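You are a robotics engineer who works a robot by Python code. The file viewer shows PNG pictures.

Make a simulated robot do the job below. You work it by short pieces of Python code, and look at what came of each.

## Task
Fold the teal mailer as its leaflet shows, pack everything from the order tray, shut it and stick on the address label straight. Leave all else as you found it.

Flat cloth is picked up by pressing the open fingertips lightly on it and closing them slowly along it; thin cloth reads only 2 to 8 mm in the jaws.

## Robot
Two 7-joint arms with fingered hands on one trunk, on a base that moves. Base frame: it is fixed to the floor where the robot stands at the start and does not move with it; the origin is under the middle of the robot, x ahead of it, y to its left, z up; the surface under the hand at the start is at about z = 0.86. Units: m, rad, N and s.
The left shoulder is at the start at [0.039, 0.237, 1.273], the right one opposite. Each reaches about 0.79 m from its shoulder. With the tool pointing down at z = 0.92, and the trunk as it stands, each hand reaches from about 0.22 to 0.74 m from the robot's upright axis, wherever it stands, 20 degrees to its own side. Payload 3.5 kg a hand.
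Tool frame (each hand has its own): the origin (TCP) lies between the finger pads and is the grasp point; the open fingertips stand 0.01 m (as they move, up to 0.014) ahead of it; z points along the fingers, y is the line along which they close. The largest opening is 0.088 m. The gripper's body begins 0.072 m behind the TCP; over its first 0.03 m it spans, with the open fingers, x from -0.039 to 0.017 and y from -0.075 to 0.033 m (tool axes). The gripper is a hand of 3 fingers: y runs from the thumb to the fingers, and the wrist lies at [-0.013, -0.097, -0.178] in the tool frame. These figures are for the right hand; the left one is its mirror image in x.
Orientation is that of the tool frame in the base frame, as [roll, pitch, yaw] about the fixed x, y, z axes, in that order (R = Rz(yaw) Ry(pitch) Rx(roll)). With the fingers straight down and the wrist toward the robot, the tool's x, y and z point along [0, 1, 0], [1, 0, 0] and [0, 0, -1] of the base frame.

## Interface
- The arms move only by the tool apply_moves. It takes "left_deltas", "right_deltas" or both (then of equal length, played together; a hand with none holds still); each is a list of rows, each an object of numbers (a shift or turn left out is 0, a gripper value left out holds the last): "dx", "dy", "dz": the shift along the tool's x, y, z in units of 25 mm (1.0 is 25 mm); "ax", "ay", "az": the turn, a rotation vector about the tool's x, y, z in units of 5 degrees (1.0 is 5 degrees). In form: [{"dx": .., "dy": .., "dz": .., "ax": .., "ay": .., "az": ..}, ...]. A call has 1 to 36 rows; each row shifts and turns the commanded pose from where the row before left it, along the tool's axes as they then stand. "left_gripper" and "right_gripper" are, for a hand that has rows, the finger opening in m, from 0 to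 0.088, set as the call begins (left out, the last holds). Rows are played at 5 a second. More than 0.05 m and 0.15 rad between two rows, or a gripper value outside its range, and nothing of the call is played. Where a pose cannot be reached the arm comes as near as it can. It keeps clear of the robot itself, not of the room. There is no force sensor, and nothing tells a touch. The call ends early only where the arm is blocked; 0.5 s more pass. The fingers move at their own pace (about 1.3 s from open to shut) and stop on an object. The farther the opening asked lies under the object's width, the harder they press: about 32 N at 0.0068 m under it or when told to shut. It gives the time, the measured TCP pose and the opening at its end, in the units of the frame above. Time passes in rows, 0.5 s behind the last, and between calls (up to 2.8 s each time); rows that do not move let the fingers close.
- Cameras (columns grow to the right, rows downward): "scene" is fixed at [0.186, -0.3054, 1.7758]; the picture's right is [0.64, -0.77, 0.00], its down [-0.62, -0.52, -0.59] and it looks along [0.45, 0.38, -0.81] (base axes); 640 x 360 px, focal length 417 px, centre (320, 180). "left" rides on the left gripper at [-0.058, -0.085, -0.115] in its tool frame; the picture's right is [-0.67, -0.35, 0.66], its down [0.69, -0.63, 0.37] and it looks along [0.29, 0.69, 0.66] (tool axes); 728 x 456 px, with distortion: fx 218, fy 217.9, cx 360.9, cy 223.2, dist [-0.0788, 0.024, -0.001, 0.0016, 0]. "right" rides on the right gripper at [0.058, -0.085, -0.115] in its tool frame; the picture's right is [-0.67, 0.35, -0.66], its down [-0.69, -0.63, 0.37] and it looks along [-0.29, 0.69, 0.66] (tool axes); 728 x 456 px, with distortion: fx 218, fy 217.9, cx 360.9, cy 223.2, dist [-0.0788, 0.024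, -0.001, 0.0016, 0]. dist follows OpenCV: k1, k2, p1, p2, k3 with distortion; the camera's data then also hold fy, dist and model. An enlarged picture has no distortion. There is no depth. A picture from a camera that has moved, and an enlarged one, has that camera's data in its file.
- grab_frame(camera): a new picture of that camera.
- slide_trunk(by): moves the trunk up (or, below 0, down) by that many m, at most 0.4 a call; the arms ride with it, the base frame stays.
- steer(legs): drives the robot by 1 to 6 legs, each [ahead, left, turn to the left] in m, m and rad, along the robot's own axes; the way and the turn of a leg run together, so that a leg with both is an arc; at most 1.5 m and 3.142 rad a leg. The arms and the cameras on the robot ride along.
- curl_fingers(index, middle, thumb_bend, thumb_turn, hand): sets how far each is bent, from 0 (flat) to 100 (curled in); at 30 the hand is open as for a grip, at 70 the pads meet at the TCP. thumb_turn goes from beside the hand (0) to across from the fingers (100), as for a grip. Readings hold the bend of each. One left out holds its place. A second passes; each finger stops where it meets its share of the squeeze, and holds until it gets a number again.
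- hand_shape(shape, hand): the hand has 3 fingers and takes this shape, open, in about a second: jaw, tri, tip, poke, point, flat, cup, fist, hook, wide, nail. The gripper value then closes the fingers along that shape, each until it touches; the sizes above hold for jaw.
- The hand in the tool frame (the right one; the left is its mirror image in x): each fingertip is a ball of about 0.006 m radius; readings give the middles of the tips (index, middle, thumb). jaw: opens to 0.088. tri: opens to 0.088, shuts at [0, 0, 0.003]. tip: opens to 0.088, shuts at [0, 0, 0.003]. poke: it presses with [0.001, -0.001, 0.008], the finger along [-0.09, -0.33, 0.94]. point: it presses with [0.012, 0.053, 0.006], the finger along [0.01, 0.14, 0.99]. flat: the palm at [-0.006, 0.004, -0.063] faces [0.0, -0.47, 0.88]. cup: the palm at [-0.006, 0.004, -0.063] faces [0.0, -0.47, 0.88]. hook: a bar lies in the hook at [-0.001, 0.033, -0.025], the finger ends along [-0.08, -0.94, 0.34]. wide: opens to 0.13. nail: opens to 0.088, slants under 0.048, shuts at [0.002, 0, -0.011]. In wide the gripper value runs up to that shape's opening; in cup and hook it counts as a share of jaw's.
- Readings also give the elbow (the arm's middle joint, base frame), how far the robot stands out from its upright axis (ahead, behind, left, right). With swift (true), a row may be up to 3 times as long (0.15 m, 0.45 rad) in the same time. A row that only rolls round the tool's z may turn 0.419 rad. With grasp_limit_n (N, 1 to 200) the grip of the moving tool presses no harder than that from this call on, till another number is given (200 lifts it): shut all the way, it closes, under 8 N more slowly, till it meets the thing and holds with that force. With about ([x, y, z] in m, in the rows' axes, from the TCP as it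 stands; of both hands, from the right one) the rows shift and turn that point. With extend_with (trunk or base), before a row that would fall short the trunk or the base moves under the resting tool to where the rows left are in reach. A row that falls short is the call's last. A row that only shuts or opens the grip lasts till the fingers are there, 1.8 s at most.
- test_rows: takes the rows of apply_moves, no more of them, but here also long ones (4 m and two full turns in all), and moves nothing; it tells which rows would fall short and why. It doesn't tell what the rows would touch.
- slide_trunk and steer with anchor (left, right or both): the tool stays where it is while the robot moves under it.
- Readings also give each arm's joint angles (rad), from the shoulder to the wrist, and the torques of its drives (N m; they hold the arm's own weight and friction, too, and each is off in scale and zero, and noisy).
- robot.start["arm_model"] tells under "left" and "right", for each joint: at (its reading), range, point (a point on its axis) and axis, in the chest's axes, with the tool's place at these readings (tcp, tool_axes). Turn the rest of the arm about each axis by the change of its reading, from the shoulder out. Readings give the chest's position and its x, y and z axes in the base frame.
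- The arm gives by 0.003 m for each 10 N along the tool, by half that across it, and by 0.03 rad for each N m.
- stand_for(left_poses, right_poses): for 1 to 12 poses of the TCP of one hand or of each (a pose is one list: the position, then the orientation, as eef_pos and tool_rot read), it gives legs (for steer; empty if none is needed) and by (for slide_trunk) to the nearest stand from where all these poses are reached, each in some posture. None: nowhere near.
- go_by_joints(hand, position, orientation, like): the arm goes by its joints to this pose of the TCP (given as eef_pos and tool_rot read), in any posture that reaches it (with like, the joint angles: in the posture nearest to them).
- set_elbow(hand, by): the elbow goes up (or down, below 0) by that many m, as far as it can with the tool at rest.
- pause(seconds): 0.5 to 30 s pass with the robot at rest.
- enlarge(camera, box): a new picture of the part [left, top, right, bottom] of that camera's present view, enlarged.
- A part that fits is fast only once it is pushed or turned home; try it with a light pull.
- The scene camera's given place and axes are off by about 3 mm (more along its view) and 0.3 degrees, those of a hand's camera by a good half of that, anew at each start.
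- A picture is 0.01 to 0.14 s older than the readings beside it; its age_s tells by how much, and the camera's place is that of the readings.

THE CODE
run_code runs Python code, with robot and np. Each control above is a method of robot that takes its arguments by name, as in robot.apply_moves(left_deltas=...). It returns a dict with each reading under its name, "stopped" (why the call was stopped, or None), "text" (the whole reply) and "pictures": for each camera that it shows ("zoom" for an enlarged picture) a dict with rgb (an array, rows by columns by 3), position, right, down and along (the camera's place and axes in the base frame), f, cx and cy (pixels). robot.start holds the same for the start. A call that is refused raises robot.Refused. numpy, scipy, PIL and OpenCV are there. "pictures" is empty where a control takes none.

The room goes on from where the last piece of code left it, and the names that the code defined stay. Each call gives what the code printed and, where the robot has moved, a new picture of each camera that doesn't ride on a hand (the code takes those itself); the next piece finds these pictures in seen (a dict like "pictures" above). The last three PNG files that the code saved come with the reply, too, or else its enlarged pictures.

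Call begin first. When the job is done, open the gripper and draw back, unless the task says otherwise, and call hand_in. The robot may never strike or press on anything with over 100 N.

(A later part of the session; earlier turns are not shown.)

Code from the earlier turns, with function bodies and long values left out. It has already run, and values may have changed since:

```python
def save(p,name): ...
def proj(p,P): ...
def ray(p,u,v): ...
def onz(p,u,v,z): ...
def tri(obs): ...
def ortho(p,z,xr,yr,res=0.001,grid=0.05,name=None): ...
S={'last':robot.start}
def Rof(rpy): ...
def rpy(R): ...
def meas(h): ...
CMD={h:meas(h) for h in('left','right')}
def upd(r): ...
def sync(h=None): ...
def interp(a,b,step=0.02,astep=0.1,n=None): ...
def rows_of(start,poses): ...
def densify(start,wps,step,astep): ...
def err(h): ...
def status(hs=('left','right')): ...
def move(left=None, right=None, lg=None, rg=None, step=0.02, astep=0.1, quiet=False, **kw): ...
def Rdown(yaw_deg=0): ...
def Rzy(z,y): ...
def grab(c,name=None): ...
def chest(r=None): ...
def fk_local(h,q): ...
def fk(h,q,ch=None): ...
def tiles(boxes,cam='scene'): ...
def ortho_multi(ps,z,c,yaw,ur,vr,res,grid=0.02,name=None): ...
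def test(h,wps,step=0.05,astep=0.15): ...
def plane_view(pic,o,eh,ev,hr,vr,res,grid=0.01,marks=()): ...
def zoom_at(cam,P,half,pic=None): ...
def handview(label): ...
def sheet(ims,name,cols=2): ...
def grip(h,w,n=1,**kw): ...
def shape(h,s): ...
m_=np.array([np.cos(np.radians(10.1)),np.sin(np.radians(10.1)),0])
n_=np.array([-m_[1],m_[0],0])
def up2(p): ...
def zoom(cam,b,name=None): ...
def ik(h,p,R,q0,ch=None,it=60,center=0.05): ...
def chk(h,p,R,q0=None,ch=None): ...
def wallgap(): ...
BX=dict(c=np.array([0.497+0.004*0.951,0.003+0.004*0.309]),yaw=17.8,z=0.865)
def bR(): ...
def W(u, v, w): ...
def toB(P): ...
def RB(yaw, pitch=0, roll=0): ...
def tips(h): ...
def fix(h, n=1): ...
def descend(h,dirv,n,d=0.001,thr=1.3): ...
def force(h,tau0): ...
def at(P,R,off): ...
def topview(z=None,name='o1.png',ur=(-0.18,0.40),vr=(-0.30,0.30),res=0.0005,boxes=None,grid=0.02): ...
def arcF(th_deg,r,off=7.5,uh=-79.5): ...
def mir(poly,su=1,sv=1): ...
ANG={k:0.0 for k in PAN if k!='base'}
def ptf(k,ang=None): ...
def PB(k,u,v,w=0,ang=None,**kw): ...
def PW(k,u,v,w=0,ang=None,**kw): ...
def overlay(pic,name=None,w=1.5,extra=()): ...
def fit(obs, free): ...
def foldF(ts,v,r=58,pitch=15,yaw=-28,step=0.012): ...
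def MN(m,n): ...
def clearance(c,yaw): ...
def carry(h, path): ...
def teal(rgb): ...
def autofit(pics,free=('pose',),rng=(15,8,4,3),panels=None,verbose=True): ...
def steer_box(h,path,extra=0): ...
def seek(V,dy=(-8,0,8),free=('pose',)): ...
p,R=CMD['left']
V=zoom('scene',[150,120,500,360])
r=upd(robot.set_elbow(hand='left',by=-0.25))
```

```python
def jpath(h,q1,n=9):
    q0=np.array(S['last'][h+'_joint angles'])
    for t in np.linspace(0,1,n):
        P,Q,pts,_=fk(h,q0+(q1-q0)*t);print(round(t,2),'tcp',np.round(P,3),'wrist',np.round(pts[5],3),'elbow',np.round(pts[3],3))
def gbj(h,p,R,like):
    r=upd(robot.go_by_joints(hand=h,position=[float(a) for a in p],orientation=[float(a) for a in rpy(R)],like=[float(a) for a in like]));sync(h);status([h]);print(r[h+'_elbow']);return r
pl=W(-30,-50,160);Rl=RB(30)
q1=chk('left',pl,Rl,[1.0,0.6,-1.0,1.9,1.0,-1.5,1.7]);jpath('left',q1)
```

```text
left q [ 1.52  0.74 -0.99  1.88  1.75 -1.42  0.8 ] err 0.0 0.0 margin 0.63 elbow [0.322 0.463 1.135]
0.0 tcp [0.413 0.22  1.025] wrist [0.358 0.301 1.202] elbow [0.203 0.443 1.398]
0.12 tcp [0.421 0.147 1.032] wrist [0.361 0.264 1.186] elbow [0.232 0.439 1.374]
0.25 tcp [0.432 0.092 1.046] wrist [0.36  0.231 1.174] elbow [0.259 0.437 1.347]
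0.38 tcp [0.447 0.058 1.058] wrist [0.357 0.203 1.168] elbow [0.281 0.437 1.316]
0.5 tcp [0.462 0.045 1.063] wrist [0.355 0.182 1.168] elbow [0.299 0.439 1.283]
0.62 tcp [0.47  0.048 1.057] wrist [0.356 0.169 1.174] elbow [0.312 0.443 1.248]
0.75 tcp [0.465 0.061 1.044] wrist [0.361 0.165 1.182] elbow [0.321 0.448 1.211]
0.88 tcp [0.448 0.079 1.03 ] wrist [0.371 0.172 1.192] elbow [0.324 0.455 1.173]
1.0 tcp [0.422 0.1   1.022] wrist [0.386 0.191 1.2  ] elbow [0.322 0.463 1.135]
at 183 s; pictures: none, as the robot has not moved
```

```python
gbj('left',pl,Rl,q1)
grip('left',0.088)
shape('right','flat');upd(robot.pause(seconds=0.6));print(S['last']['right_fingertips'])
FT=np.array(S['last']['right_fingertips'][1])   # middle tip
def Rflat(axis,palm):
    a=np.array(axis,float);a/=np.linalg.norm(a);n=np.array(palm,float);n-=a*(a@n);n/=np.linalg.norm(n)
    y=(a-n)/np.sqrt(2);z=(a+n)/np.sqrt(2);return np.stack([np.cross(y,z),y,z],1)
def pushB(th_,r=50,v=-92,gap=0,tilt=25,splay=0,roll=0):
    a=np.radians(th_);er=np.array([np.cos(a),0,np.sin(a)]);en=np.array([-np.sin(a),0,np.cos(a)]);ev=np.array([0,1,0.])
    P=np.array([79,v,0])+r*er-(7.5+gap)*en
    ax=ev+np.tan(np.radians(tilt))*en-np.tan(np.radians(splay))*er
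    R=bR()@Rflat(ax,en*np.cos(np.radians(roll))+er*np.sin(np.radians(roll)))
    return at(W(*P),R,FT)
c,C=chest()
for back in(0,0.08):
  q=[0.2,0.4,0,1.8,0,0,0]
  for t in(0,30,60,90,120,142):
    p,R=pushB(t,tilt=22);print(t,np.round(p+R@np.array([-0.013,-0.097,-0.178]),3),end=' ');q=chk('right',p,R,q,(c-[back,0,0],C))
```

```text
left pos [0.4217 0.0999 1.0233] err mm [0. 0. 0.] deg [0. 0. 0.] w 0.0393 q [ 1.57  0.76 -1.02  1.9   1.76 -1.4   0.82] t 188.7
[0.322, 0.4658, 1.1447]
[[0.0093, 0.0781, -0.017], [-0.0077, 0.0883, -0.0167], [0.0339, 0.0479, -0.0408]]
0 [ 0.143 -0.048  0.779] right q [-0.5  -0.4  -0.01  1.94 -0.91  1.   -3.  ] err 0.0046 0.049 margin 0.0 elbow [-0.118  0.01   0.883]
30 [ 0.143 -0.084  0.812] right q [-0.5  -0.4   0.05  2.09 -1.33  1.03 -3.  ] err 0.004 0.095 margin 0.0 elbow [-0.119  0.009  0.883]
60 [ 0.142 -0.098  0.859] right q [-0.51 -0.14 -0.1   2.26 -1.52  0.71 -3.  ] err 0.0041 0.125 margin 0.0 elbow [-0.142 -0.06   0.872]
90 [ 0.143 -0.087  0.907] right q [-0.41  0.23 -0.32  2.43 -2.47  0.37 -2.34] err 0.0 0.0 margin 0.08 elbow [-0.129 -0.169  0.866]
120 [ 0.143 -0.053  0.943] right q [-0.49 -0.18 -0.33  2.51 -2.86  0.92 -2.99] err 0.0128 0.081 margin 0.0 elbow [-0.135 -0.042  0.872]
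142 [ 0.144 -0.02   0.956] right q [ 2.45 -0.4  -2.57  2.51 -2.86  1.98  0.83] err 0.082 0.513 margin 0.0 elbow [0.205 0.141 1.217]
0 [ 0.143 -0.048  0.779] right q [-0.2  -0.4   0.11  1.8  -0.87  0.86 -3.  ] err 0.0036 0.022 margin 0.0 elbow [-0.128  0.002  0.854]
30 [ 0.143 -0.084  0.812] right q [-0.2  -0.35  0.11  1.95 -1.28  0.82 -3.  ] err 0.001 0.029 margin 0.0 elbow [-0.133 -0.014  0.849]
60 [ 0.142 -0.098  0.859] right q [-0.2   0.03 -0.12  2.11 -1.47  0.43 -2.91] err 0.0 0.0 margin 0.09 elbow [-0.143 -0.118  0.834]
90 [ 0.143 -0.087  0.907] right q [-0.14  0.16 -0.22  2.26 -2.56  0.5  -2.26] err 0.0 0.0 margin 0.25 elbow [-0.126 -0.155  0.833]
120 [ 0.143 -0.053  0.943] right q [-0.13 -0.11 -0.21  2.34 -2.86  1.   -2.77] err 0.0328 0.202 margin 0.0 elbow [-0.121 -0.073  0.831]
142 [ 0.144 -0.02   0.956] right q [ 2.51 -0.4  -2.57  2.36 -2.86  1.62  1.03] err 0.0314 0.519 margin 0.0 elbow [0.117 0.144 1.227]
at 195 s; pictures: scene
```

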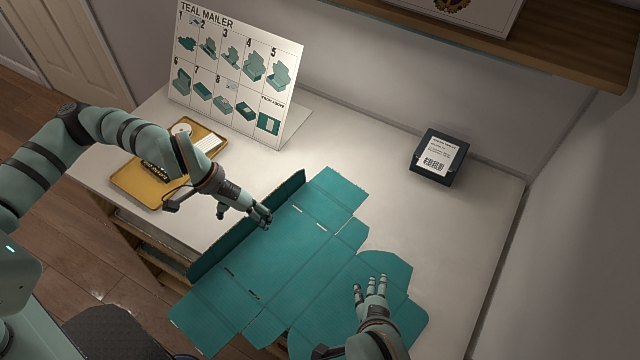

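```python
for back in(0,0.08):
  for q in([-0.2,0.3,-0.1,2.0,1.6,0.5,1.7],[-0.2,0.3,-0.1,2.0,1.6,-0.6,1.7]):
    print('back',back)
    for t in(0,30,60,90,120,142):
        p,R=pushB(t,tilt=22);print(t,end=' ');q=chk('right',p,R,q,(c-[back,0,0],C))
```

```text
back 0
0 right q [-0.11  0.55 -0.79  1.96  0.64  1.31  1.78] err 0.0 0.0 margin 0.55 elbow [-0.04  -0.252  0.864]
30 right q [-0.1   0.73 -0.79  2.11  0.78  1.05  1.4 ] err 0.0 0.0 margin 0.4 elbow [-0.031 -0.299  0.892]
60 right q [-0.17  0.77 -0.67  2.29  1.1   0.61  0.91] err 0.0 0.0 margin 0.23 elbow [-0.047 -0.31   0.905]
90 right q [ 0.05  0.95 -0.87  2.46  1.83  0.77 -0.21] err 0.0 0.0 margin 0.06 elbow [ 0.018 -0.345  0.931]
120 right q [ 0.41  0.98 -1.19  2.51  2.08  1.3  -1.06] err 0.019 0.044 margin 0.0 elbow [ 0.108 -0.339  0.944]
142 right q [ 0.48  0.83 -1.22  2.51  2.11  1.65 -1.67] err 0.0157 0.039 margin 0.0 elbow [ 0.131 -0.304  0.917]
back 0
0 right q [-0.5  -0.4  -0.04  1.93  2.81 -0.97  0.57] err 0.0002 0.002 margin 0.0 elbow [-0.117  0.011  0.883]
30 right q [-0.5  -0.24 -0.07  2.09  2.52 -0.84  0.37] err 0.0 0.0 margin 0.16 elbow [-0.133 -0.032  0.874]
60 right q [-0.49  0.02 -0.18  2.27  2.11 -0.53  0.23] err 0.0 0.0 margin 0.25 elbow [-0.144 -0.106  0.868]
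90 right q [-0.42  0.22 -0.32  2.43  0.89 -0.38  0.96] err 0.0 0.0 margin 0.08 elbow [-0.13  -0.165  0.866]
120 right q [-0.34  0.2  -0.45  2.51  0.27 -0.78  1.23] err 0.0038 0.008 margin 0.0 elbow [-0.109 -0.158  0.854]
142 right q [-0.22  0.23 -0.62  2.51 -0.02 -1.11  1.31] err 0.0039 0.009 margin 0.0 elbow [-0.076 -0.165  0.842]
back 0.08
0 right q [ 0.08  0.5  -0.72  1.81  0.79  1.21  1.83] err 0.0 0.0 margin 0.7 elbow [-0.059 -0.239  0.851]
30 right q [ 0.09  0.67 -0.72  1.96  0.93  0.94  1.46] err 0.0 0.0 margin 0.55 elbow [-0.054 -0.284  0.876]
60 right q [ 0.01  0.66 -0.56  2.13  1.26  0.44  0.95] err 0.0 0.0 margin 0.39 elbow [-0.074 -0.286  0.878]
90 right q [ 0.41  1.02 -0.99  2.29  1.95  0.85 -0.08] err 0.0 0.0 margin 0.22 elbow [ 0.031 -0.347  0.956]
120 right q [ 0.86  1.05 -1.39  2.38  2.24  1.29 -0.77] err 0.0 0.0 margin 0.13 elbow [ 0.121 -0.332  1.01 ]
142 right q [ 0.92  0.94 -1.4   2.38  2.37  1.57 -1.32] err 0.0 0.0 margin 0.14 elbow [ 0.146 -0.304  0.998]
back 0.08
0 right q [-0.2  -0.4   0.09  1.8   2.75 -0.84  0.53] err 0.0007 0.006 margin 0.0 elbow [-0.129  0.003  0.854]
30 right q [-0.21 -0.24  0.03  1.94  2.41 -0.71  0.41] err 0.0 0.0 margin 0.16 elbow [-0.14  -0.042  0.842]
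60 right q [-0.19  0.08 -0.15  2.11  1.93 -0.37  0.4 ] err 0.0 0.0 margin 0.4 elbow [-0.142 -0.131  0.834]
90 right q [-0.13  0.2  -0.24  2.26  0.78 -0.47  1.2 ] err 0.0 0.0 margin 0.25 elbow [-0.123 -0.167  0.834]
120 right q [-0.03  0.23 -0.36  2.34  0.35 -0.88  1.38] err 0.0 0.0 margin 0.17 elbow [-0.093 -0.17   0.83 ]
142 right q [ 0.07  0.25 -0.5   2.34  0.16 -1.19  1.4 ] err 0.0 0.0 margin 0.17 elbow [-0.063 -0.173  0.829]
at 195 s; pictures: none, as the robot has not moved
```

```python
t0=S['last']['time']
r=upd(robot.steer(legs=[[-0.08,-0.005,0.0]]));sync();print(r['robot x, y, heading'],wallgap(),r['time']-t0)
def press(h,P,R,depth=0.0045,above=0.03):
    # open jaw: TCP goes to contact height (tips on the floor) less depth
    top=BX['z']+0.0015
    zc=top+0.006+0.0022
    move(**{h:[([P[0],P[1],zc+0.13],R),([P[0],P[1],zc+0.012],R)]},quiet=True);fix(h)
    tau=np.array(S['last'][h+'_joint torques'])
    move(**{h:[([P[0],P[1],zc-depth],R)]},step=0.005)
    print('force',force(h,tau),'tips',np.round(toB(tips(h)),1).tolist());return tau
tauL=press('left',W(-12,-52,0),RB(30,-0.8))
V=zoom('scene',[150,120,500,360]);seek(V);overlay(V,'z0.png');
```

```text
[-0.1204, 0.1247, -0.0] 0.029696190462549024 3.6999999999999886
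left pos [0.4167 0.082  0.8724] err mm [-2.9 -0.1  4.7] deg [-0.3 -0.3  0.4] w 0.0795 q [ 1.32  0.54 -1.09  1.5   1.49 -1.16  0.44] t 203.6
force [-0.8102  2.2308 12.5241] tips [[32.2, -35.1, 7.4], [27.5, -20.7, 7.5], [-55.2, -79.9, 8.7]]
autofit [0.4716 0.069 ] -91.2 {} n 351 med 1.08
at 204 s; pictures: scene, z0.png
```

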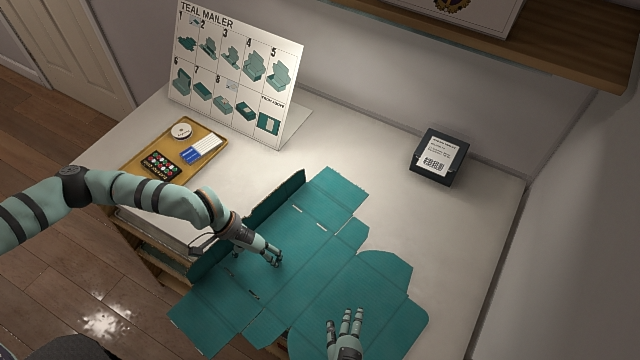

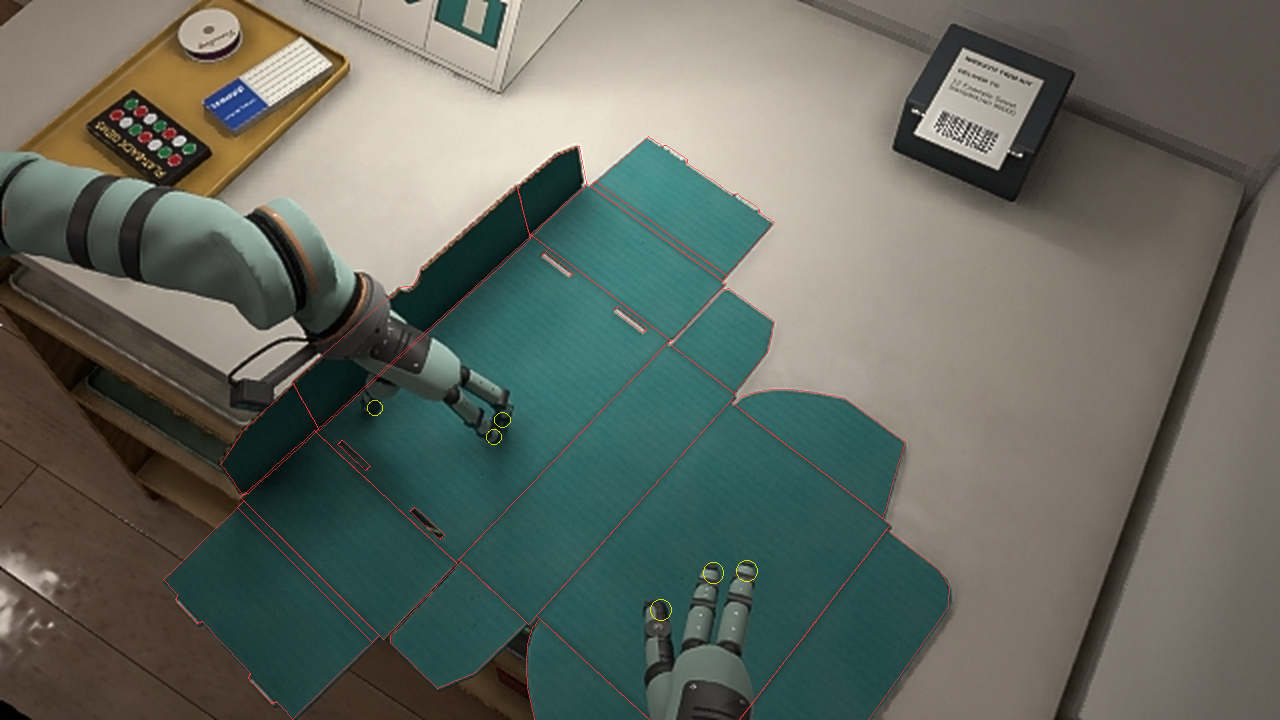

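```python
move(left=[(CMD['left'][0],RB(30,1.0))]);print(force('left',tauL),np.round(toB(tips('left')),1))
def tipwp(P,R): return at(P,R,FT)
p90,R90=pushB(90,tilt=15);p45,R45=pushB(45,tilt=15);p0,R0p=pushB(0,tilt=22,gap=12)
wps=[tipwp([0.33,-0.16,1.04],R90),tipwp([0.235,-0.13,0.95],R90),tipwp([0.225,-0.10,0.86],R45),tipwp([0.24,-0.07,0.825],R0p),(p0,R0p)]
print(test('right',wps))
print(test('right',wps+[pushB(t,tilt=22) for t in(0,30,60,90,105)]))
q=S['last']['right_joint angles']
P=densify(CMD['right'],wps,0.06,0.35)
for p,R in P: print(np.round(p+R@FT,3),np.round(p+R@np.array([-0.013,-0.097,-0.178]),3),end=' ');q=chk('right',p,R,q)
```

```text
left pos [0.4186 0.0816 0.8714] err mm [-1.  -0.5  3.7] deg [-0.3 -0.2  0.6] w 0.0797 q [ 1.3   0.55 -1.07  1.52  1.47 -1.13  0.43] t 206.3
[ 1.9191  1.6313 10.7835] [[ 32.5 -33.2   8. ]
 [ 27.6 -20.6   6.4]
 [-54.7 -78.3   6.1]]
right hand would fall short: row 2, 3, 4, 5, 6 (row 2: joint 1, 4 at its end (1 is at the shoulder); short by 0.02 m and 0.227 rad; another posture of the arm reaches the last pose; with extend_with the robot looks for a place from which the rows are in reach)
right fingertips at the last pose, as now bent (base frame): [[0.369, -0.076, 0.841], [0.378, -0.057, 0.841], [0.33, -0.099, 0.836]]
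right hand would fall short: row 2, 3, 4, 5, 6, 7, 8, 9, 10, 11 (row 2: joint 1, 4 at its end (1 is at the shoulder); short by 0.02 m and 0.227 rad; another posture of the arm reaches the last pose; with extend_with the robot looks for a place from which the rows are in reach)
right fingertips at the last pose, as now bent (base frame): [[0.37, 0.001, 0.929], [0.379, -0.003, 0.91], [0.332, 0.004, 0.953]]
[ 0.407 -0.199  1.065] [ 0.226 -0.3    1.198] right q [ 0.07  1.55  0.36  2.08  2.03 -1.2   0.65] err 0.0 0.0 margin 0.43 elbow [-0.025 -0.418  1.125]
[ 0.395 -0.194  1.069] [ 0.2   -0.304  1.17 ] right q [-0.01  1.35  0.47  2.18  1.96 -1.14  0.84] err 0.0 0.0 margin 0.33 elbow [-0.045 -0.415  1.07 ]
[ 0.382 -0.19   1.068] [ 0.171 -0.296  1.137] right q [-0.11  1.2   0.51  2.29  1.82 -0.99  1.02] err 0.0 0.0 margin 0.22 elbow [-0.071 -0.404  1.029]
[ 0.366 -0.183  1.063] [ 0.142 -0.277  1.101] right q [-0.2   1.08  0.49  2.42  1.58 -0.77  1.26] err 0.0 0.0 margin 0.09 elbow [-0.101 -0.39   1.   ]
[ 0.349 -0.174  1.053] [ 0.114 -0.245  1.066] right q [-0.22  0.86  0.4   2.51  1.25 -0.7   1.57] err 0.0156 0.034 margin 0.0 elbow [-0.123 -0.353  0.946]
[ 0.33 -0.16  1.04] [ 0.088 -0.202  1.035] right q [-0.24  0.47  0.28  2.51  1.02 -0.78  1.7 ] err 0.0697 0.152 margin 0.0 elbow [-0.148 -0.26   0.873]
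[ 0.298 -0.15   1.01 ] [ 0.056 -0.192  1.005] right q [-0.45  0.42  0.2   2.51  1.02 -0.58  1.46] err 0.0829 0.177 margin 0.0 elbow [-0.211 -0.24   0.891]
[ 0.267 -0.14   0.98 ] [ 0.025 -0.182  0.975] right q [-0.63  0.46  0.07  2.51  1.04 -0.33  1.19] err 0.0775 0.162 margin 0.0 elbow [-0.259 -0.241  0.928]
[ 0.235 -0.13   0.95 ] [-0.007 -0.172  0.945] right q [-0.76  0.61 -0.09  2.51  1.    0.    0.95] err 0.0549 0.113 margin 0.0 elbow [-0.279 -0.269  0.972]
[ 0.232 -0.124  0.918] [-0.01  -0.163  0.901] right q [-0.61  0.93 -0.41  2.49  1.07  0.57  0.8 ] err 0.0 0.0 margin 0.02 elbow [-0.217 -0.342  0.99 ]
[ 0.228 -0.113  0.888] [-0.014 -0.146  0.86 ] right q [-0.4   1.02 -0.72  2.37  0.93  0.96  0.91] err 0.0 0.0 margin 0.14 elbow [-0.165 -0.361  0.977]
[ 0.225 -0.1    0.86 ] [-0.017 -0.124  0.823] right q [-0.26  0.96 -0.91  2.24  0.8   1.2   1.06] err 0.0 0.0 margin 0.27 elbow [-0.141 -0.351  0.949]
[ 0.23  -0.09   0.844] [-0.009 -0.107  0.791] right q [-0.18  0.88 -0.99  2.11  0.67  1.38  1.26] err 0.0 0.0 margin 0.4 elbow [-0.127 -0.333  0.924]
[ 0.235 -0.08   0.833] [-0.001 -0.085  0.766] right q [-0.13  0.77 -1.01  2.    0.57  1.52  1.46] err 0.0 0.0 margin 0.51 elbow [-0.122 -0.309  0.899]
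[ 0.24  -0.07   0.825] [ 0.007 -0.06   0.749] right q [-0.11  0.66 -1.01  1.9   0.51  1.65  1.65] err 0.0 0.0 margin 0.61 elbow [-0.119 -0.283  0.879]
[ 0.286 -0.066  0.831] [ 0.052 -0.056  0.755] right q [-0.01  0.64 -0.97  1.88  0.63  1.57  1.66] err 0.0 0.0 margin 0.63 elbow [-0.088 -0.279  0.871]
[ 0.331 -0.062  0.837] [ 0.098 -0.052  0.761] right q [ 0.1   0.62 -0.95  1.84  0.74  1.5   1.67] err 0.0 0.0 margin 0.67 elbow [-0.054 -0.272  0.865]
[ 0.377 -0.058  0.843] [ 0.143 -0.048  0.767] right q [ 0.21  0.6  -0.93  1.77  0.85  1.45  1.69] err 0.0 0.0 margin 0.74 elbow [-0.019 -0.265  0.863]
at 206 s; pictures: scene
```

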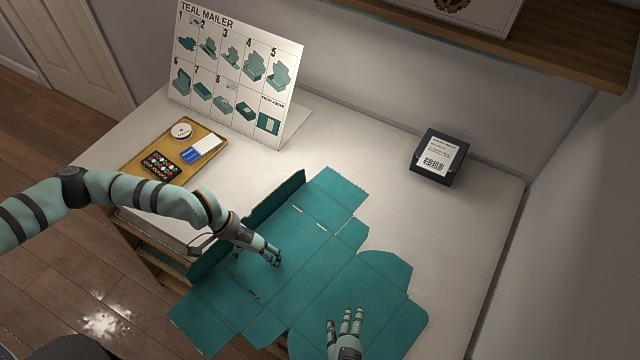

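```python
wps=[tipwp([0.37,-0.17,1.01],Rflat([0.9,0.42,-0.05],[-0.4,1,0])),tipwp([0.27,-0.14,0.94],Rflat([0.88,0.33,0.3],[-0.4,1,0.4])),tipwp([0.235,-0.11,0.86],Rflat([0.9,0.15,0.35],[-0.3,0.5,1])),tipwp([0.24,-0.075,0.825],R0p),(p0,R0p)]
print(test('right',wps+[pushB(t,tilt=22) for t in(0,30,60,90,105)]))
q=S['last']['right_joint angles']
P=densify(CMD['right'],wps,0.06,0.35)
for p,R in P: print(np.round(p+R@FT,3),np.round(p+R@np.array([-0.013,-0.097,-0.178]),3),end=' ');q=chk('right',p,R,q)
```

```text
right hand would fall short: row 5, 6, 7, 8 (row 5: the arm would meet the robot's body; short by 0.037 m and 0.506 rad; another posture of the arm reaches the last pose; with extend_with the robot looks for a place from which the rows are in reach)
right fingertips at the last pose, as now bent (base frame): [[0.37, 0.001, 0.929], [0.379, -0.003, 0.91], [0.332, 0.004, 0.953]]
[ 0.411 -0.2    1.058] [ 0.235 -0.308  1.191] right q [ 0.14  1.5   0.3   2.05  2.07 -1.25  0.65] err 0.0 0.0 margin 0.47 elbow [-0.017 -0.417  1.109]
[ 0.404 -0.196  1.054] [ 0.216 -0.317  1.154] right q [ 0.08  1.27  0.4   2.11  2.03 -1.22  0.83] err 0.0 0.0 margin 0.41 elbow [-0.033 -0.407  1.042]
[ 0.395 -0.191  1.044] [ 0.192 -0.313  1.11 ] right q [ 0.    1.06  0.44  2.19  1.94 -1.1   0.98] err 0.0 0.0 margin 0.32 elbow [-0.056 -0.386  0.985]
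[ 0.383 -0.183  1.029] [ 0.167 -0.294  1.062] right q [-0.08  0.87  0.41  2.29  1.79 -0.9   1.13] err 0.0 0.0 margin 0.22 elbow [-0.085 -0.356  0.94 ]
[ 0.37 -0.17  1.01] [ 0.141 -0.258  1.017] right q [-0.16  0.7   0.31  2.38  1.54 -0.67  1.31] err 0.0 0.0 margin 0.13 elbow [-0.117 -0.318  0.906]
[ 0.337 -0.16   0.986] [ 0.107 -0.245  0.965] right q [-0.3   0.48  0.27  2.39  1.8  -0.61  0.9 ] err 0.0 0.0 margin 0.12 elbow [-0.167 -0.261  0.88 ]
[ 0.303 -0.15   0.963] [ 0.075 -0.227  0.915] right q [-0.39  0.14  0.28  2.35  2.1  -0.82  0.6 ] err 0.0 0.0 margin 0.16 elbow [-0.2   -0.165  0.86 ]
[ 0.27 -0.14  0.94] [ 0.045 -0.205  0.866] right q [-0.49 -0.05  0.25  2.27  2.39 -1.01  0.38] err 0.0 0.0 margin 0.24 elbow [-0.223 -0.103  0.869]
[ 0.253 -0.128  0.898] [ 0.025 -0.173  0.819] right q [-0.56 -0.18  0.18  2.15  2.58 -1.11  0.45] err 0.0 0.0 margin 0.22 elbow [-0.232 -0.061  0.881]
[ 0.235 -0.11   0.86 ] [ 0.003 -0.136  0.784] right q [-0.63 -0.28  0.11  2.05  2.73 -1.19  0.57] err 0.0 0.0 margin 0.12 elbow [-0.239 -0.028  0.895]
[ 0.238 -0.093  0.841] [ 0.005 -0.101  0.763] right q [-0.63 -0.35  0.06  1.96  2.82 -1.22  0.62] err 0.0 0.0 margin 0.04 elbow [-0.23  -0.007  0.898]
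[ 0.24  -0.075  0.825] [ 0.007 -0.065  0.749] right q [-0.64 -0.4   0.02  1.88  2.86 -1.24  0.7 ] err 0.0062 0.061 margin 0.0 elbow [-0.225  0.009  0.902]
[ 0.286 -0.069  0.831] [ 0.052 -0.059  0.755] right q [-0.5  -0.4   0.01  1.86  2.86 -1.08  0.61] err 0.0006 0.007 margin 0.0 elbow [-0.197  0.004  0.883]
[ 0.331 -0.064  0.837] [ 0.098 -0.054  0.761] right q [-0.35 -0.4   0.04  1.81  2.82 -0.97  0.55] err 0.0005 0.005 margin 0.0 elbow [-0.164  0.     0.866]
[ 0.377 -0.058  0.843] [ 0.143 -0.048  0.767] right q [-0.2  -0.4   0.09  1.75  2.79 -0.89  0.51] err 0.001 0.008 margin 0.0 elbow [-0.126 -0.003  0.854]
at 208 s; pictures: scene
```

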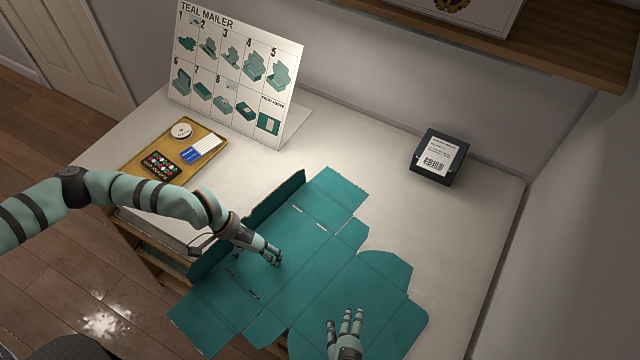

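```python
pB,RB_=tipwp([0.27,-0.13,0.95],Rflat([0.88,0.25,0.38],[-0.4,1,0.5]))
q1=chk('right',pB,RB_,[-0.1,0.8,-0.7,2.3,0.6,0.9,1.4]);jpath('right',q1)
q0=np.array(S['last']['right_joint angles'])
for t in np.linspace(0,1,9):
    P,Q,pts,_=fk('right',q0+(q1-q0)*t);print(np.round(P+Q@FT,3),round(pts[3]@n_+0.503-0.075,3))
```

```text
right q [-0.3   1.02 -0.56  2.28  0.71  1.    1.14] err 0.0 0.0 margin 0.23 elbow [-0.14  -0.364  0.968]
0.0 tcp [ 0.332 -0.235  1.041] wrist [ 0.248 -0.288  1.218] elbow [-0.009 -0.411  1.185]
0.12 tcp [ 0.344 -0.213  0.994] wrist [ 0.248 -0.293  1.154] elbow [-0.012 -0.416  1.153]
0.25 tcp [ 0.347 -0.188  0.956] wrist [ 0.238 -0.292  1.092] elbow [-0.019 -0.418  1.121]
0.38 tcp [ 0.34  -0.161  0.929] wrist [ 0.219 -0.285  1.035] elbow [-0.031 -0.417  1.089]
0.5 tcp [ 0.324 -0.134  0.914] wrist [ 0.192 -0.273  0.983] elbow [-0.046 -0.413  1.06 ]
0.62 tcp [ 0.3   -0.11   0.913] wrist [ 0.16  -0.255  0.938] elbow [-0.066 -0.405  1.032]
0.75 tcp [ 0.269 -0.092  0.923] wrist [ 0.124 -0.232  0.902] elbow [-0.088 -0.395  1.007]
0.88 tcp [ 0.233 -0.083  0.942] wrist [ 0.085 -0.205  0.876] elbow [-0.113 -0.381  0.986]
1.0 tcp [ 0.193 -0.085  0.966] wrist [ 0.047 -0.175  0.859] elbow [-0.14  -0.364  0.968]
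[ 0.415 -0.204  1.058] 0.025
[ 0.429 -0.197  1.019] 0.021
[ 0.432 -0.187  0.985] 0.02
[ 0.424 -0.175  0.958] 0.023
[ 0.407 -0.161  0.94 ] 0.03
[ 0.381 -0.147  0.931] 0.04
[ 0.348 -0.136  0.931] 0.055
[ 0.311 -0.13   0.938] 0.073
[ 0.27 -0.13  0.95] 0.094
at 208 s; pictures: none, as the robot has not moved
```

```python
gbj('right',pB,RB_,q1)
wps=[tipwp([0.235,-0.11,0.87],Rflat([0.9,0.15,0.38],[-0.3,0.5,1])),tipwp([0.24,-0.075,0.825],R0p),(p0,R0p)]
print(test('right',wps+[pushB(t,tilt=22) for t in(0,30,60,90,105,120,142)]))
```

```text
Traceback (most recent call last):
  File "code47", line 1, in <module>
    gbj('right',pB,RB_,q1)
    ~~~^^^^^^^^^^^^^^^^^^^
  File "code40", line 6, in gbj
    r=upd(robot.go_by_joints(hand=h,position=[float(a) for a in p],orientation=[float(a) for a in rpy(R)],like=[float(a) for a in like]));sync(h);status([h]);print(r[h+'_elbow']);return r
          ~~~~~~~~~~~~~~~~~~^^^^^^^^^^^^^^^^^^^^^^^^^^^^^^^^^^^^^^^^^^^^^^^^^^^^^^^^^^^^^^^^^^^^^^^^^^^^^^^^^^^^^^^^^^^^^^^^^^^^^^^^^^^^
Refused: it found no way there; nothing moved
at 208 s; pictures: scene
```

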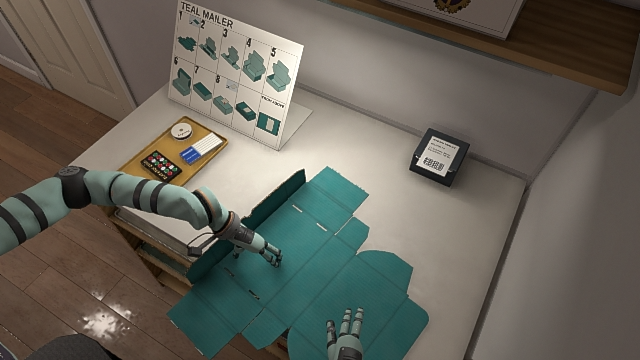

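```python
qm=q0+(q1-q0)*0.7
Pm,Qm,_,_=fk('right',qm)
gbj('right',Pm+[0,0,0.015],Qm,qm)
gbj('right',pB,RB_,q1)
wps=[tipwp([0.235,-0.11,0.87],Rflat([0.9,0.15,0.38],[-0.3,0.5,1])),tipwp([0.24,-0.075,0.825],R0p),(p0,R0p)]
print(test('right',wps+[pushB(t,tilt=22) for t in(0,30,60,90,105,120,142)]))
```

```text
right pos [ 0.2823 -0.0978  0.9324] err mm [0. 0. 0.] deg [0. 0. 0.] w 0.0003 q [-0.16  1.25 -0.31  2.24  1.16  0.31  0.93] t 210.6
[-0.0822, -0.4017, 1.0251]
Traceback (most recent call last):
  File "code48", line 4, in <module>
    gbj('right',pB,RB_,q1)
    ~~~^^^^^^^^^^^^^^^^^^^
  File "code40", line 6, in gbj
    r=upd(robot.go_by_joints(hand=h,position=[float(a) for a in p],orientation=[float(a) for a in rpy(R)],like=[float(a) for a in like]));sync(h);status([h]);print(r[h+'_elbow']);return r
          ~~~~~~~~~~~~~~~~~~^^^^^^^^^^^^^^^^^^^^^^^^^^^^^^^^^^^^^^^^^^^^^^^^^^^^^^^^^^^^^^^^^^^^^^^^^^^^^^^^^^^^^^^^^^^^^^^^^^^^^^^^^^^^
Refused: it found no way there; nothing moved
at 211 s; pictures: scene
```

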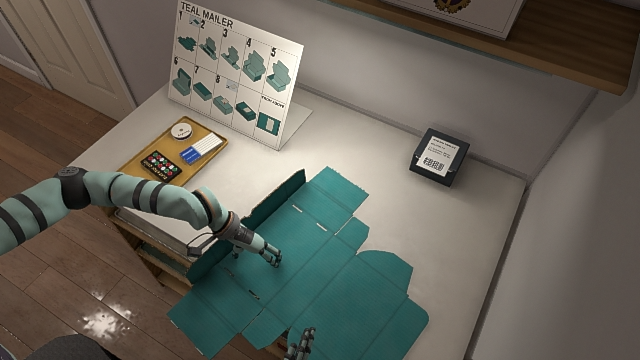

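```python
print(tips('right'))
wps=[tipwp([0.26,-0.13,0.92],Rflat([0.92,0.3,0.25],[-0.4,1,0.5])),tipwp([0.24,-0.11,0.87],Rflat([0.9,0.2,0.35],[-0.3,0.5,1])),tipwp([0.24,-0.075,0.825],R0p),(p0,R0p)]
print(test('right',wps+[pushB(t,tilt=22) for t in(0,30,60,90,105,120,142)]))
```

```text
[[ 0.3507 -0.137   0.9619]
 [ 0.3629 -0.1399  0.9438]
 [ 0.3095 -0.1409  0.9808]]
every row is in reach
right fingertips at the last pose, as now bent (base frame): [[0.371, 0.039, 0.911], [0.381, 0.024, 0.899], [0.333, 0.056, 0.929]]
at 213 s; pictures: scene
```

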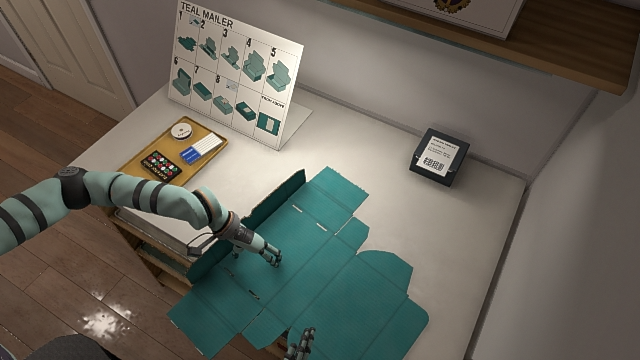

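```python
p0,R0p=pushB(0,tilt=22,gap=12,v=-103)
move(right=wps[:3]);fix('right');print(wallgap())
move(right=[(p0,R0p)],step=0.012)
print(np.round(toB(tips('right')),1),tips('right')@m_)
Rp=grab('right');overlay(Rp,'r.png');Lp=grab('left');overlay(Lp,'l.png');
```

```text
right pos [ 0.1646 -0.0811  0.8758] err mm [-0.5  0.   0.9] deg [ 0.1 -0.2 -0.5] w 0.0003 q [-0.23  0.58 -0.86  1.9   0.45  1.5   1.8 ] t 219.7
0.18932813812557764
right pos [ 0.295  -0.0631  0.8941] err mm [4.  0.9 1.2] deg [-0.2  0.1  0.3] w 0.0003 q [ 0.07  0.5  -0.77  1.79  0.75  1.26  1.82] t 223.1
[[ 146.2 -107.6  -19.5]
 [ 126.3  -98.1  -19.4]
 [ 169.5 -146.4  -23.7]] [0.3422 0.3554 0.2996]
at 224 s; pictures: scene, r.png, l.png
```

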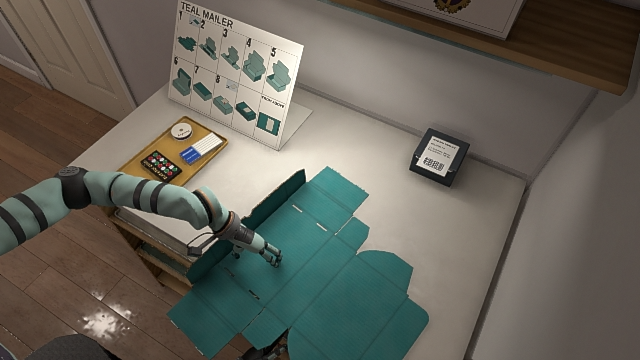

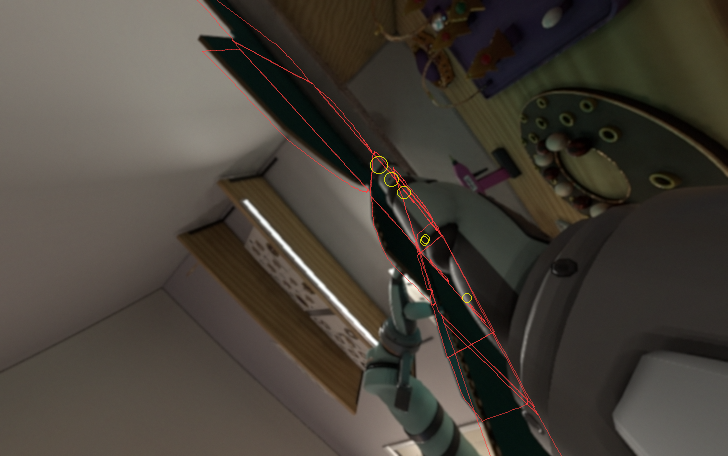

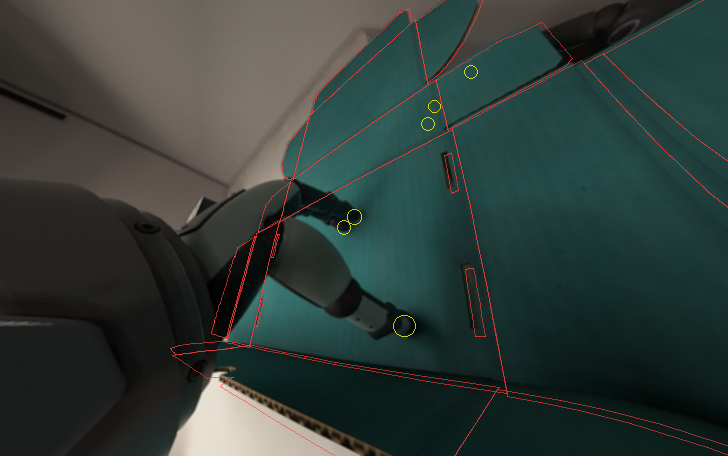

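```python
tauR=np.array(S['last']['right_joint torques'])
wps=[pushB(0,r=47,tilt=27,v=-104),pushB(10,r=47,tilt=27,v=-100),pushB(20,r=47,tilt=27,v=-95)]+[pushB(t,r=47,tilt=27,v=-92) for t in(30,40,50,60)]
print(test('right',wps))
move(right=wps,step=0.008,astep=0.06)
print(force('left',tauL),np.round(toB(tips('right')),1),wallgap())
ANG['B']=60
V=zoom('scene',[150,120,500,360]);overlay(V,'z0.png');Lp=grab('left');overlay(Lp,'l.png');Rp=grab('right');overlay(Rp,'r.png');
```

```text
every row is in reach
right fingertips at the last pose, as now bent (base frame): [[0.37, -0.048, 0.912], [0.38, -0.037, 0.897], [0.332, -0.065, 0.93]]
right pos [ 0.2992 -0.0037  0.9235] err mm [-0.  -0.8 -4.2] deg [ 0.1  0.8 -0.1] w 0.0806 q [ 0.02  0.7  -0.58  2.08  0.98  0.46  1.25] t 230.1
[ 1.522   3.9645 12.7263] [[ 119.1 -101.5   46.6]
 [ 109.2  -92.2   31. ]
 [ 138.9 -137.5   63.2]] 0.14331843563822433
at 230 s; pictures: scene, z0.png, l.png, r.png
```

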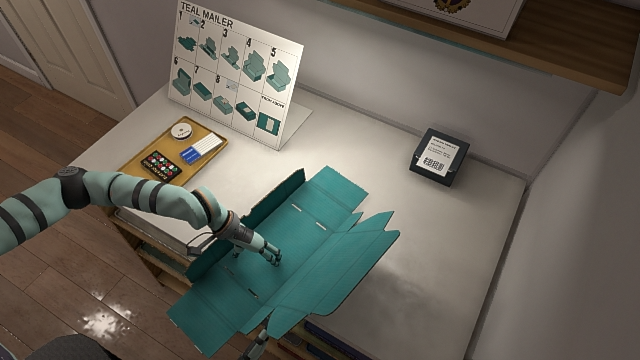

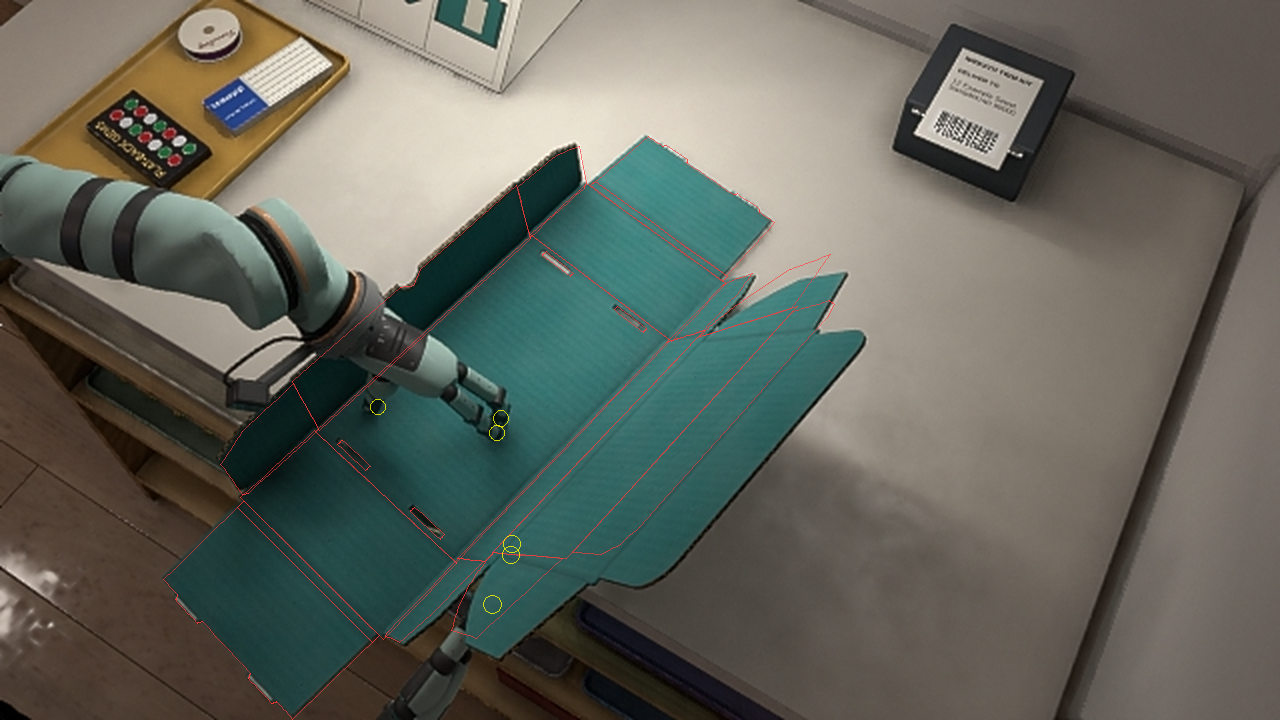

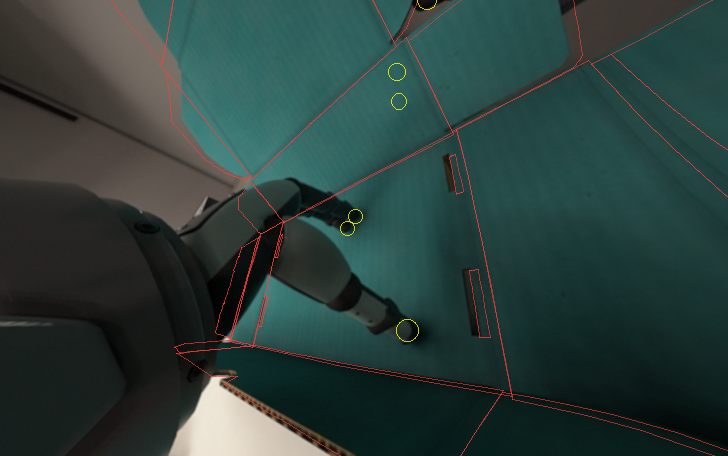

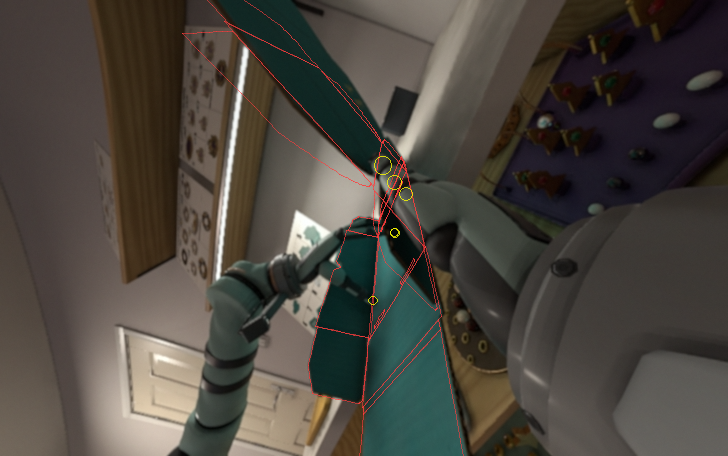

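```python
wps=[pushB(t,r=48,tilt=27,v=-88) for t in(70,80,90,100,112)]
print(test('right',wps))
move(right=wps,step=0.008,astep=0.06)
print(force('left',tauL),np.round(toB(tips('right')),1),wallgap(),S['last']['right_elbow'])
ANG['B']=112
V=zoom('scene',[150,120,500,360]);overlay(V,'z0.png');Rp=grab('right');overlay(Rp,'r.png');
```

```text
every row is in reach
right fingertips at the last pose, as now bent (base frame): [[0.375, 0.01, 0.924], [0.383, 0.004, 0.907], [0.338, 0.011, 0.951]]
right pos [0.3056 0.0476 0.8992] err mm [ 1.3  0.2 -1.6] deg [-0.   0.2 -0.2] w 0.0 q [-0.04  0.23 -0.27  2.33  0.64 -0.85  1.27] t 233.8
[-0.4255  3.036  10.1292] [[  62.8  -94.6   61.9]
 [  64.9  -87.    43.1]
 [  61.6 -132.    86.7]] 0.2707790407226441 [-0.0949, -0.1766, 0.8333]
at 234 s; pictures: scene, z0.png, r.png
```

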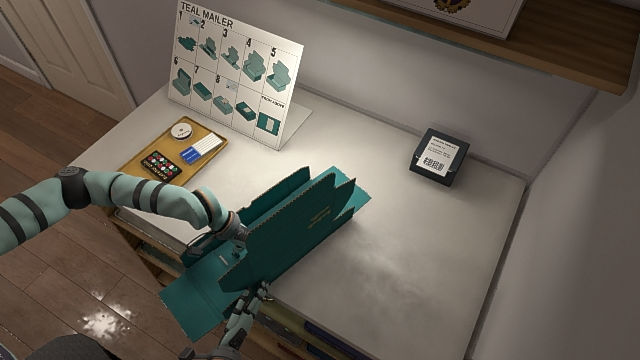

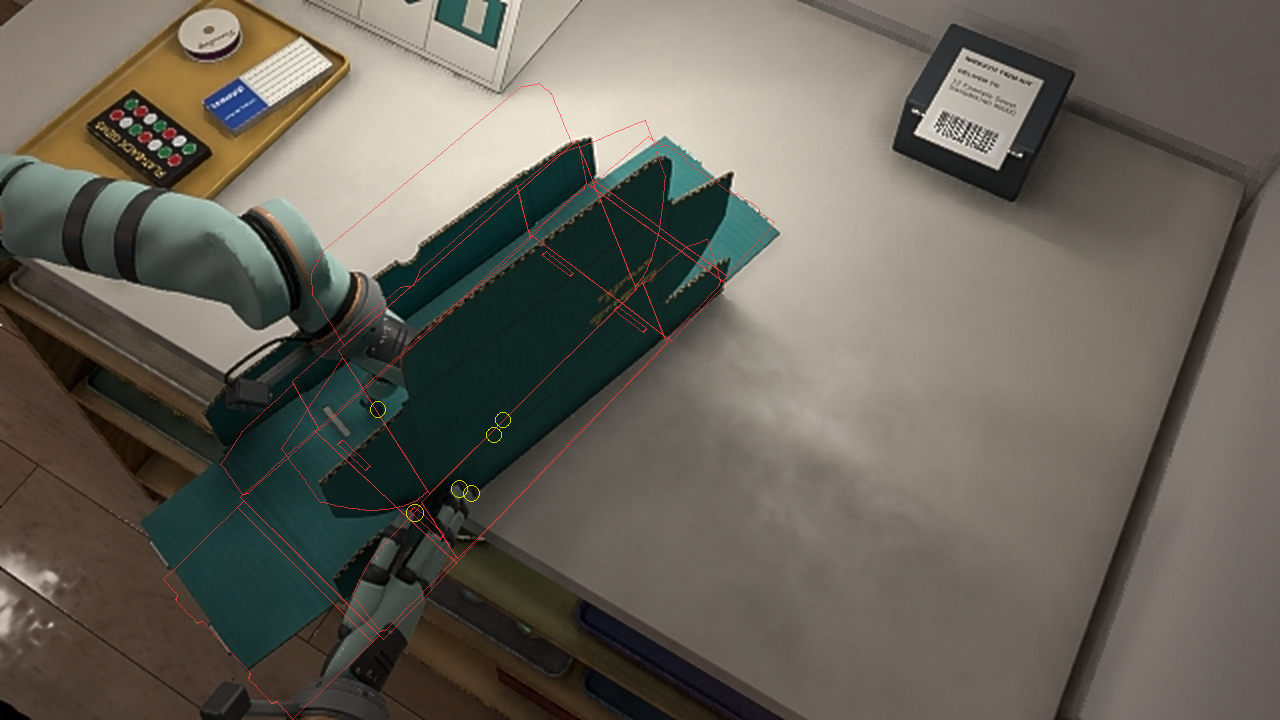

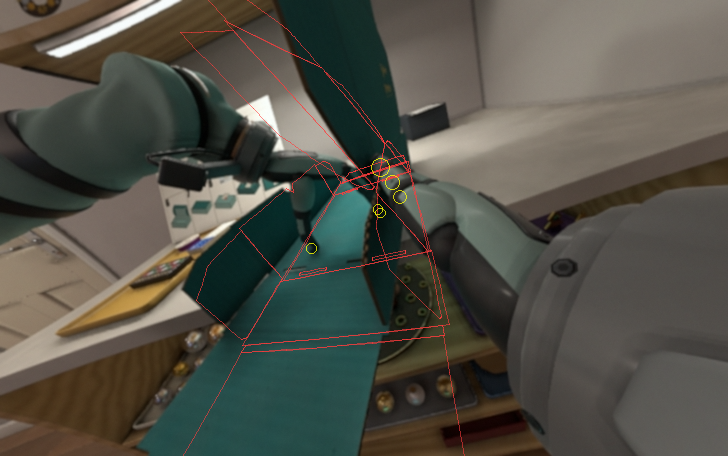

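```python
ANG['B']=92
fit([(V,665,137,'IL',(-73,273,1.5)),(V,779,233,'IL',(73,273,1.5)),(V,142,523,'IR',(-73,-273,1.5)),(V,248,667,'IR',(73,-273,1.5)),(V,733,173,'dL',(275,175,0)),(V,728,260,'eBL',(133,194,0)),(V,320,485,'dR',(275,-175,0)),(V,590,139,'eFL',(-133,194,0))],['pose','B','lid','F'])
print(np.round(toB(tips('right')),1),np.round(toB(tips('left')),1))
wps=[pushB(t,r=48,tilt=27,v=-92) for t in(85,70,55)]+[pushB(45,r=48,tilt=27,v=-95)]
print(test('right',wps))
move(right=wps,step=0.008,astep=0.06)
V=zoom('scene',[150,120,500,360]);ANG['B']=60;overlay(V,'z0.png');Rp=grab('right');overlay(Rp,'r.png');
```

```text
fit [0.4775 0.0883] -97.52 {'B': np.float64(86.1), 'lid': np.float64(1.6), 'F': np.float64(81.8)} res mm [1.8 1.9 1.7 2.9 2.1 1.6 2.2 1.5]
[[  92.8  -90.5   61.9]
 [  94.   -82.7   43.1]
 [  95.7 -127.7   86.7]] [[ 55.2 -34.1   8.2]
 [ 49.4 -20.9   7.7]
 [-24.3 -87.9   7.6]]
every row is in reach
right fingertips at the last pose, as now bent (base frame): [[0.359, -0.028, 0.901], [0.369, -0.012, 0.891], [0.319, -0.046, 0.912]]
right pos [0.2946 0.0225 0.925 ] err mm [ 1.6  3.9 -2.1] deg [-0.2  0.1  0.2] w 0.0 q [-0.06  0.36 -0.54  1.98  0.63  0.54  1.48] t 241.3
at 242 s; pictures: scene, z0.png, r.png
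```

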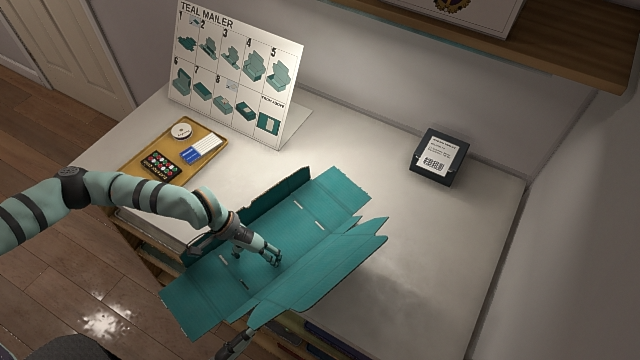

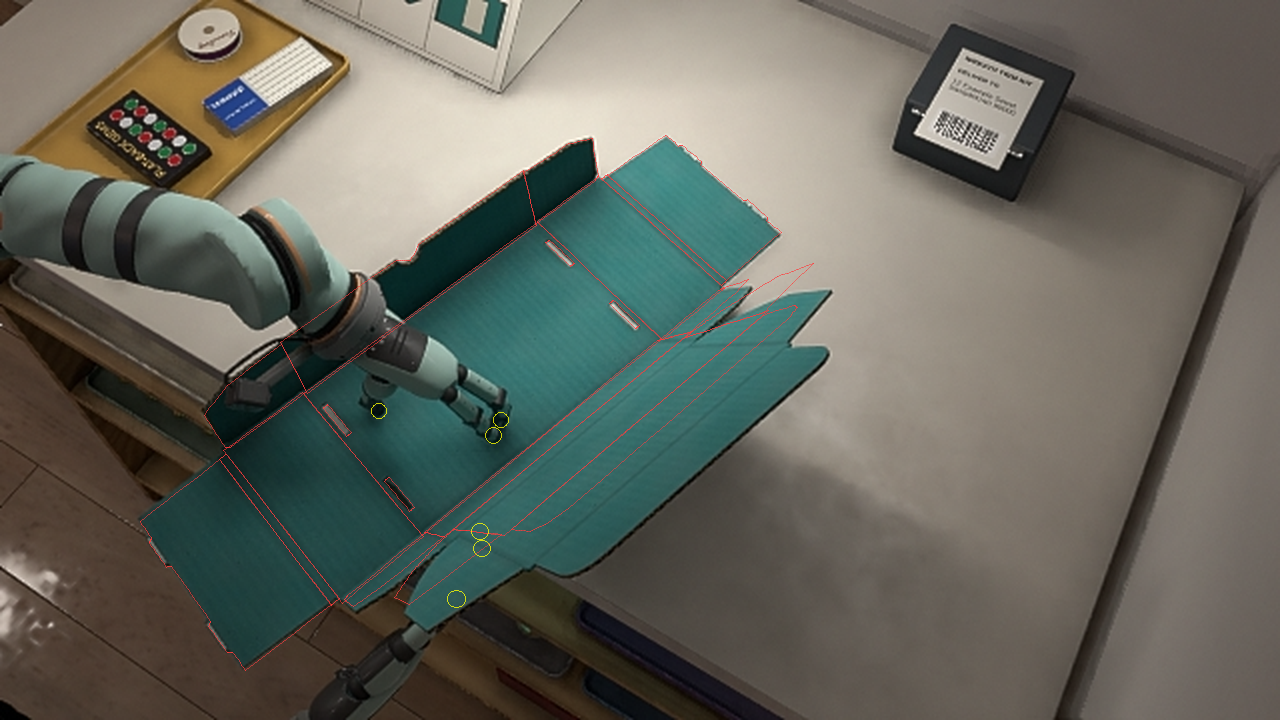

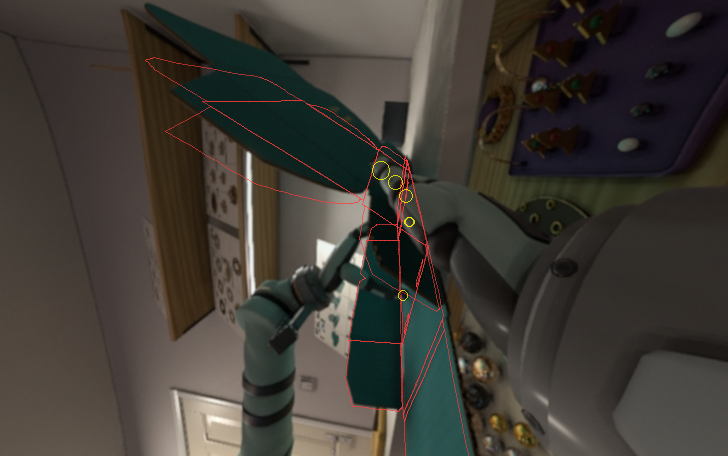

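```python
ANG['B']=55;ANG['lid']=-4;autofit(V,('pose','B','lid'));
p,R=CMD['left'];move(left=[(p+[0,0,0.09],R)],quiet=True)
shape('left','flat');upd(robot.pause(seconds=0.6));sync('left');tl=np.array(S['last']['left_fingertips']);print(tl)
FL=tl[1]
Rl=RB(8,-4,0)
print('rel',np.round((tl-FL)@(bR().T@Rl).T*1000,1))
wps=[at(W(55,-60,60),Rl,FL),at(W(66,-60,22),Rl,FL)]
print(test('left',wps+[at(W(68,-60,4),Rl,FL)]))
```

```text
autofit [0.4782 0.0901] -97.97 {'B': 56.4, 'lid': -1.9} n 302 med 0.9
[[-0.0103  0.081  -0.0209]
 [ 0.0088  0.0892 -0.0156]
 [-0.034   0.048  -0.0391]]
rel [[ -5.1 -20.    5.9]
 [  0.    0.    0. ]
 [-33.1 -47.9  26.3]]
every row is in reach
left fingertips at the last pose, as now bent (base frame): [[0.391, 0.038, 0.871], [0.41, 0.031, 0.865], [0.367, 0.07, 0.891]]
at 247 s; pictures: scene
```

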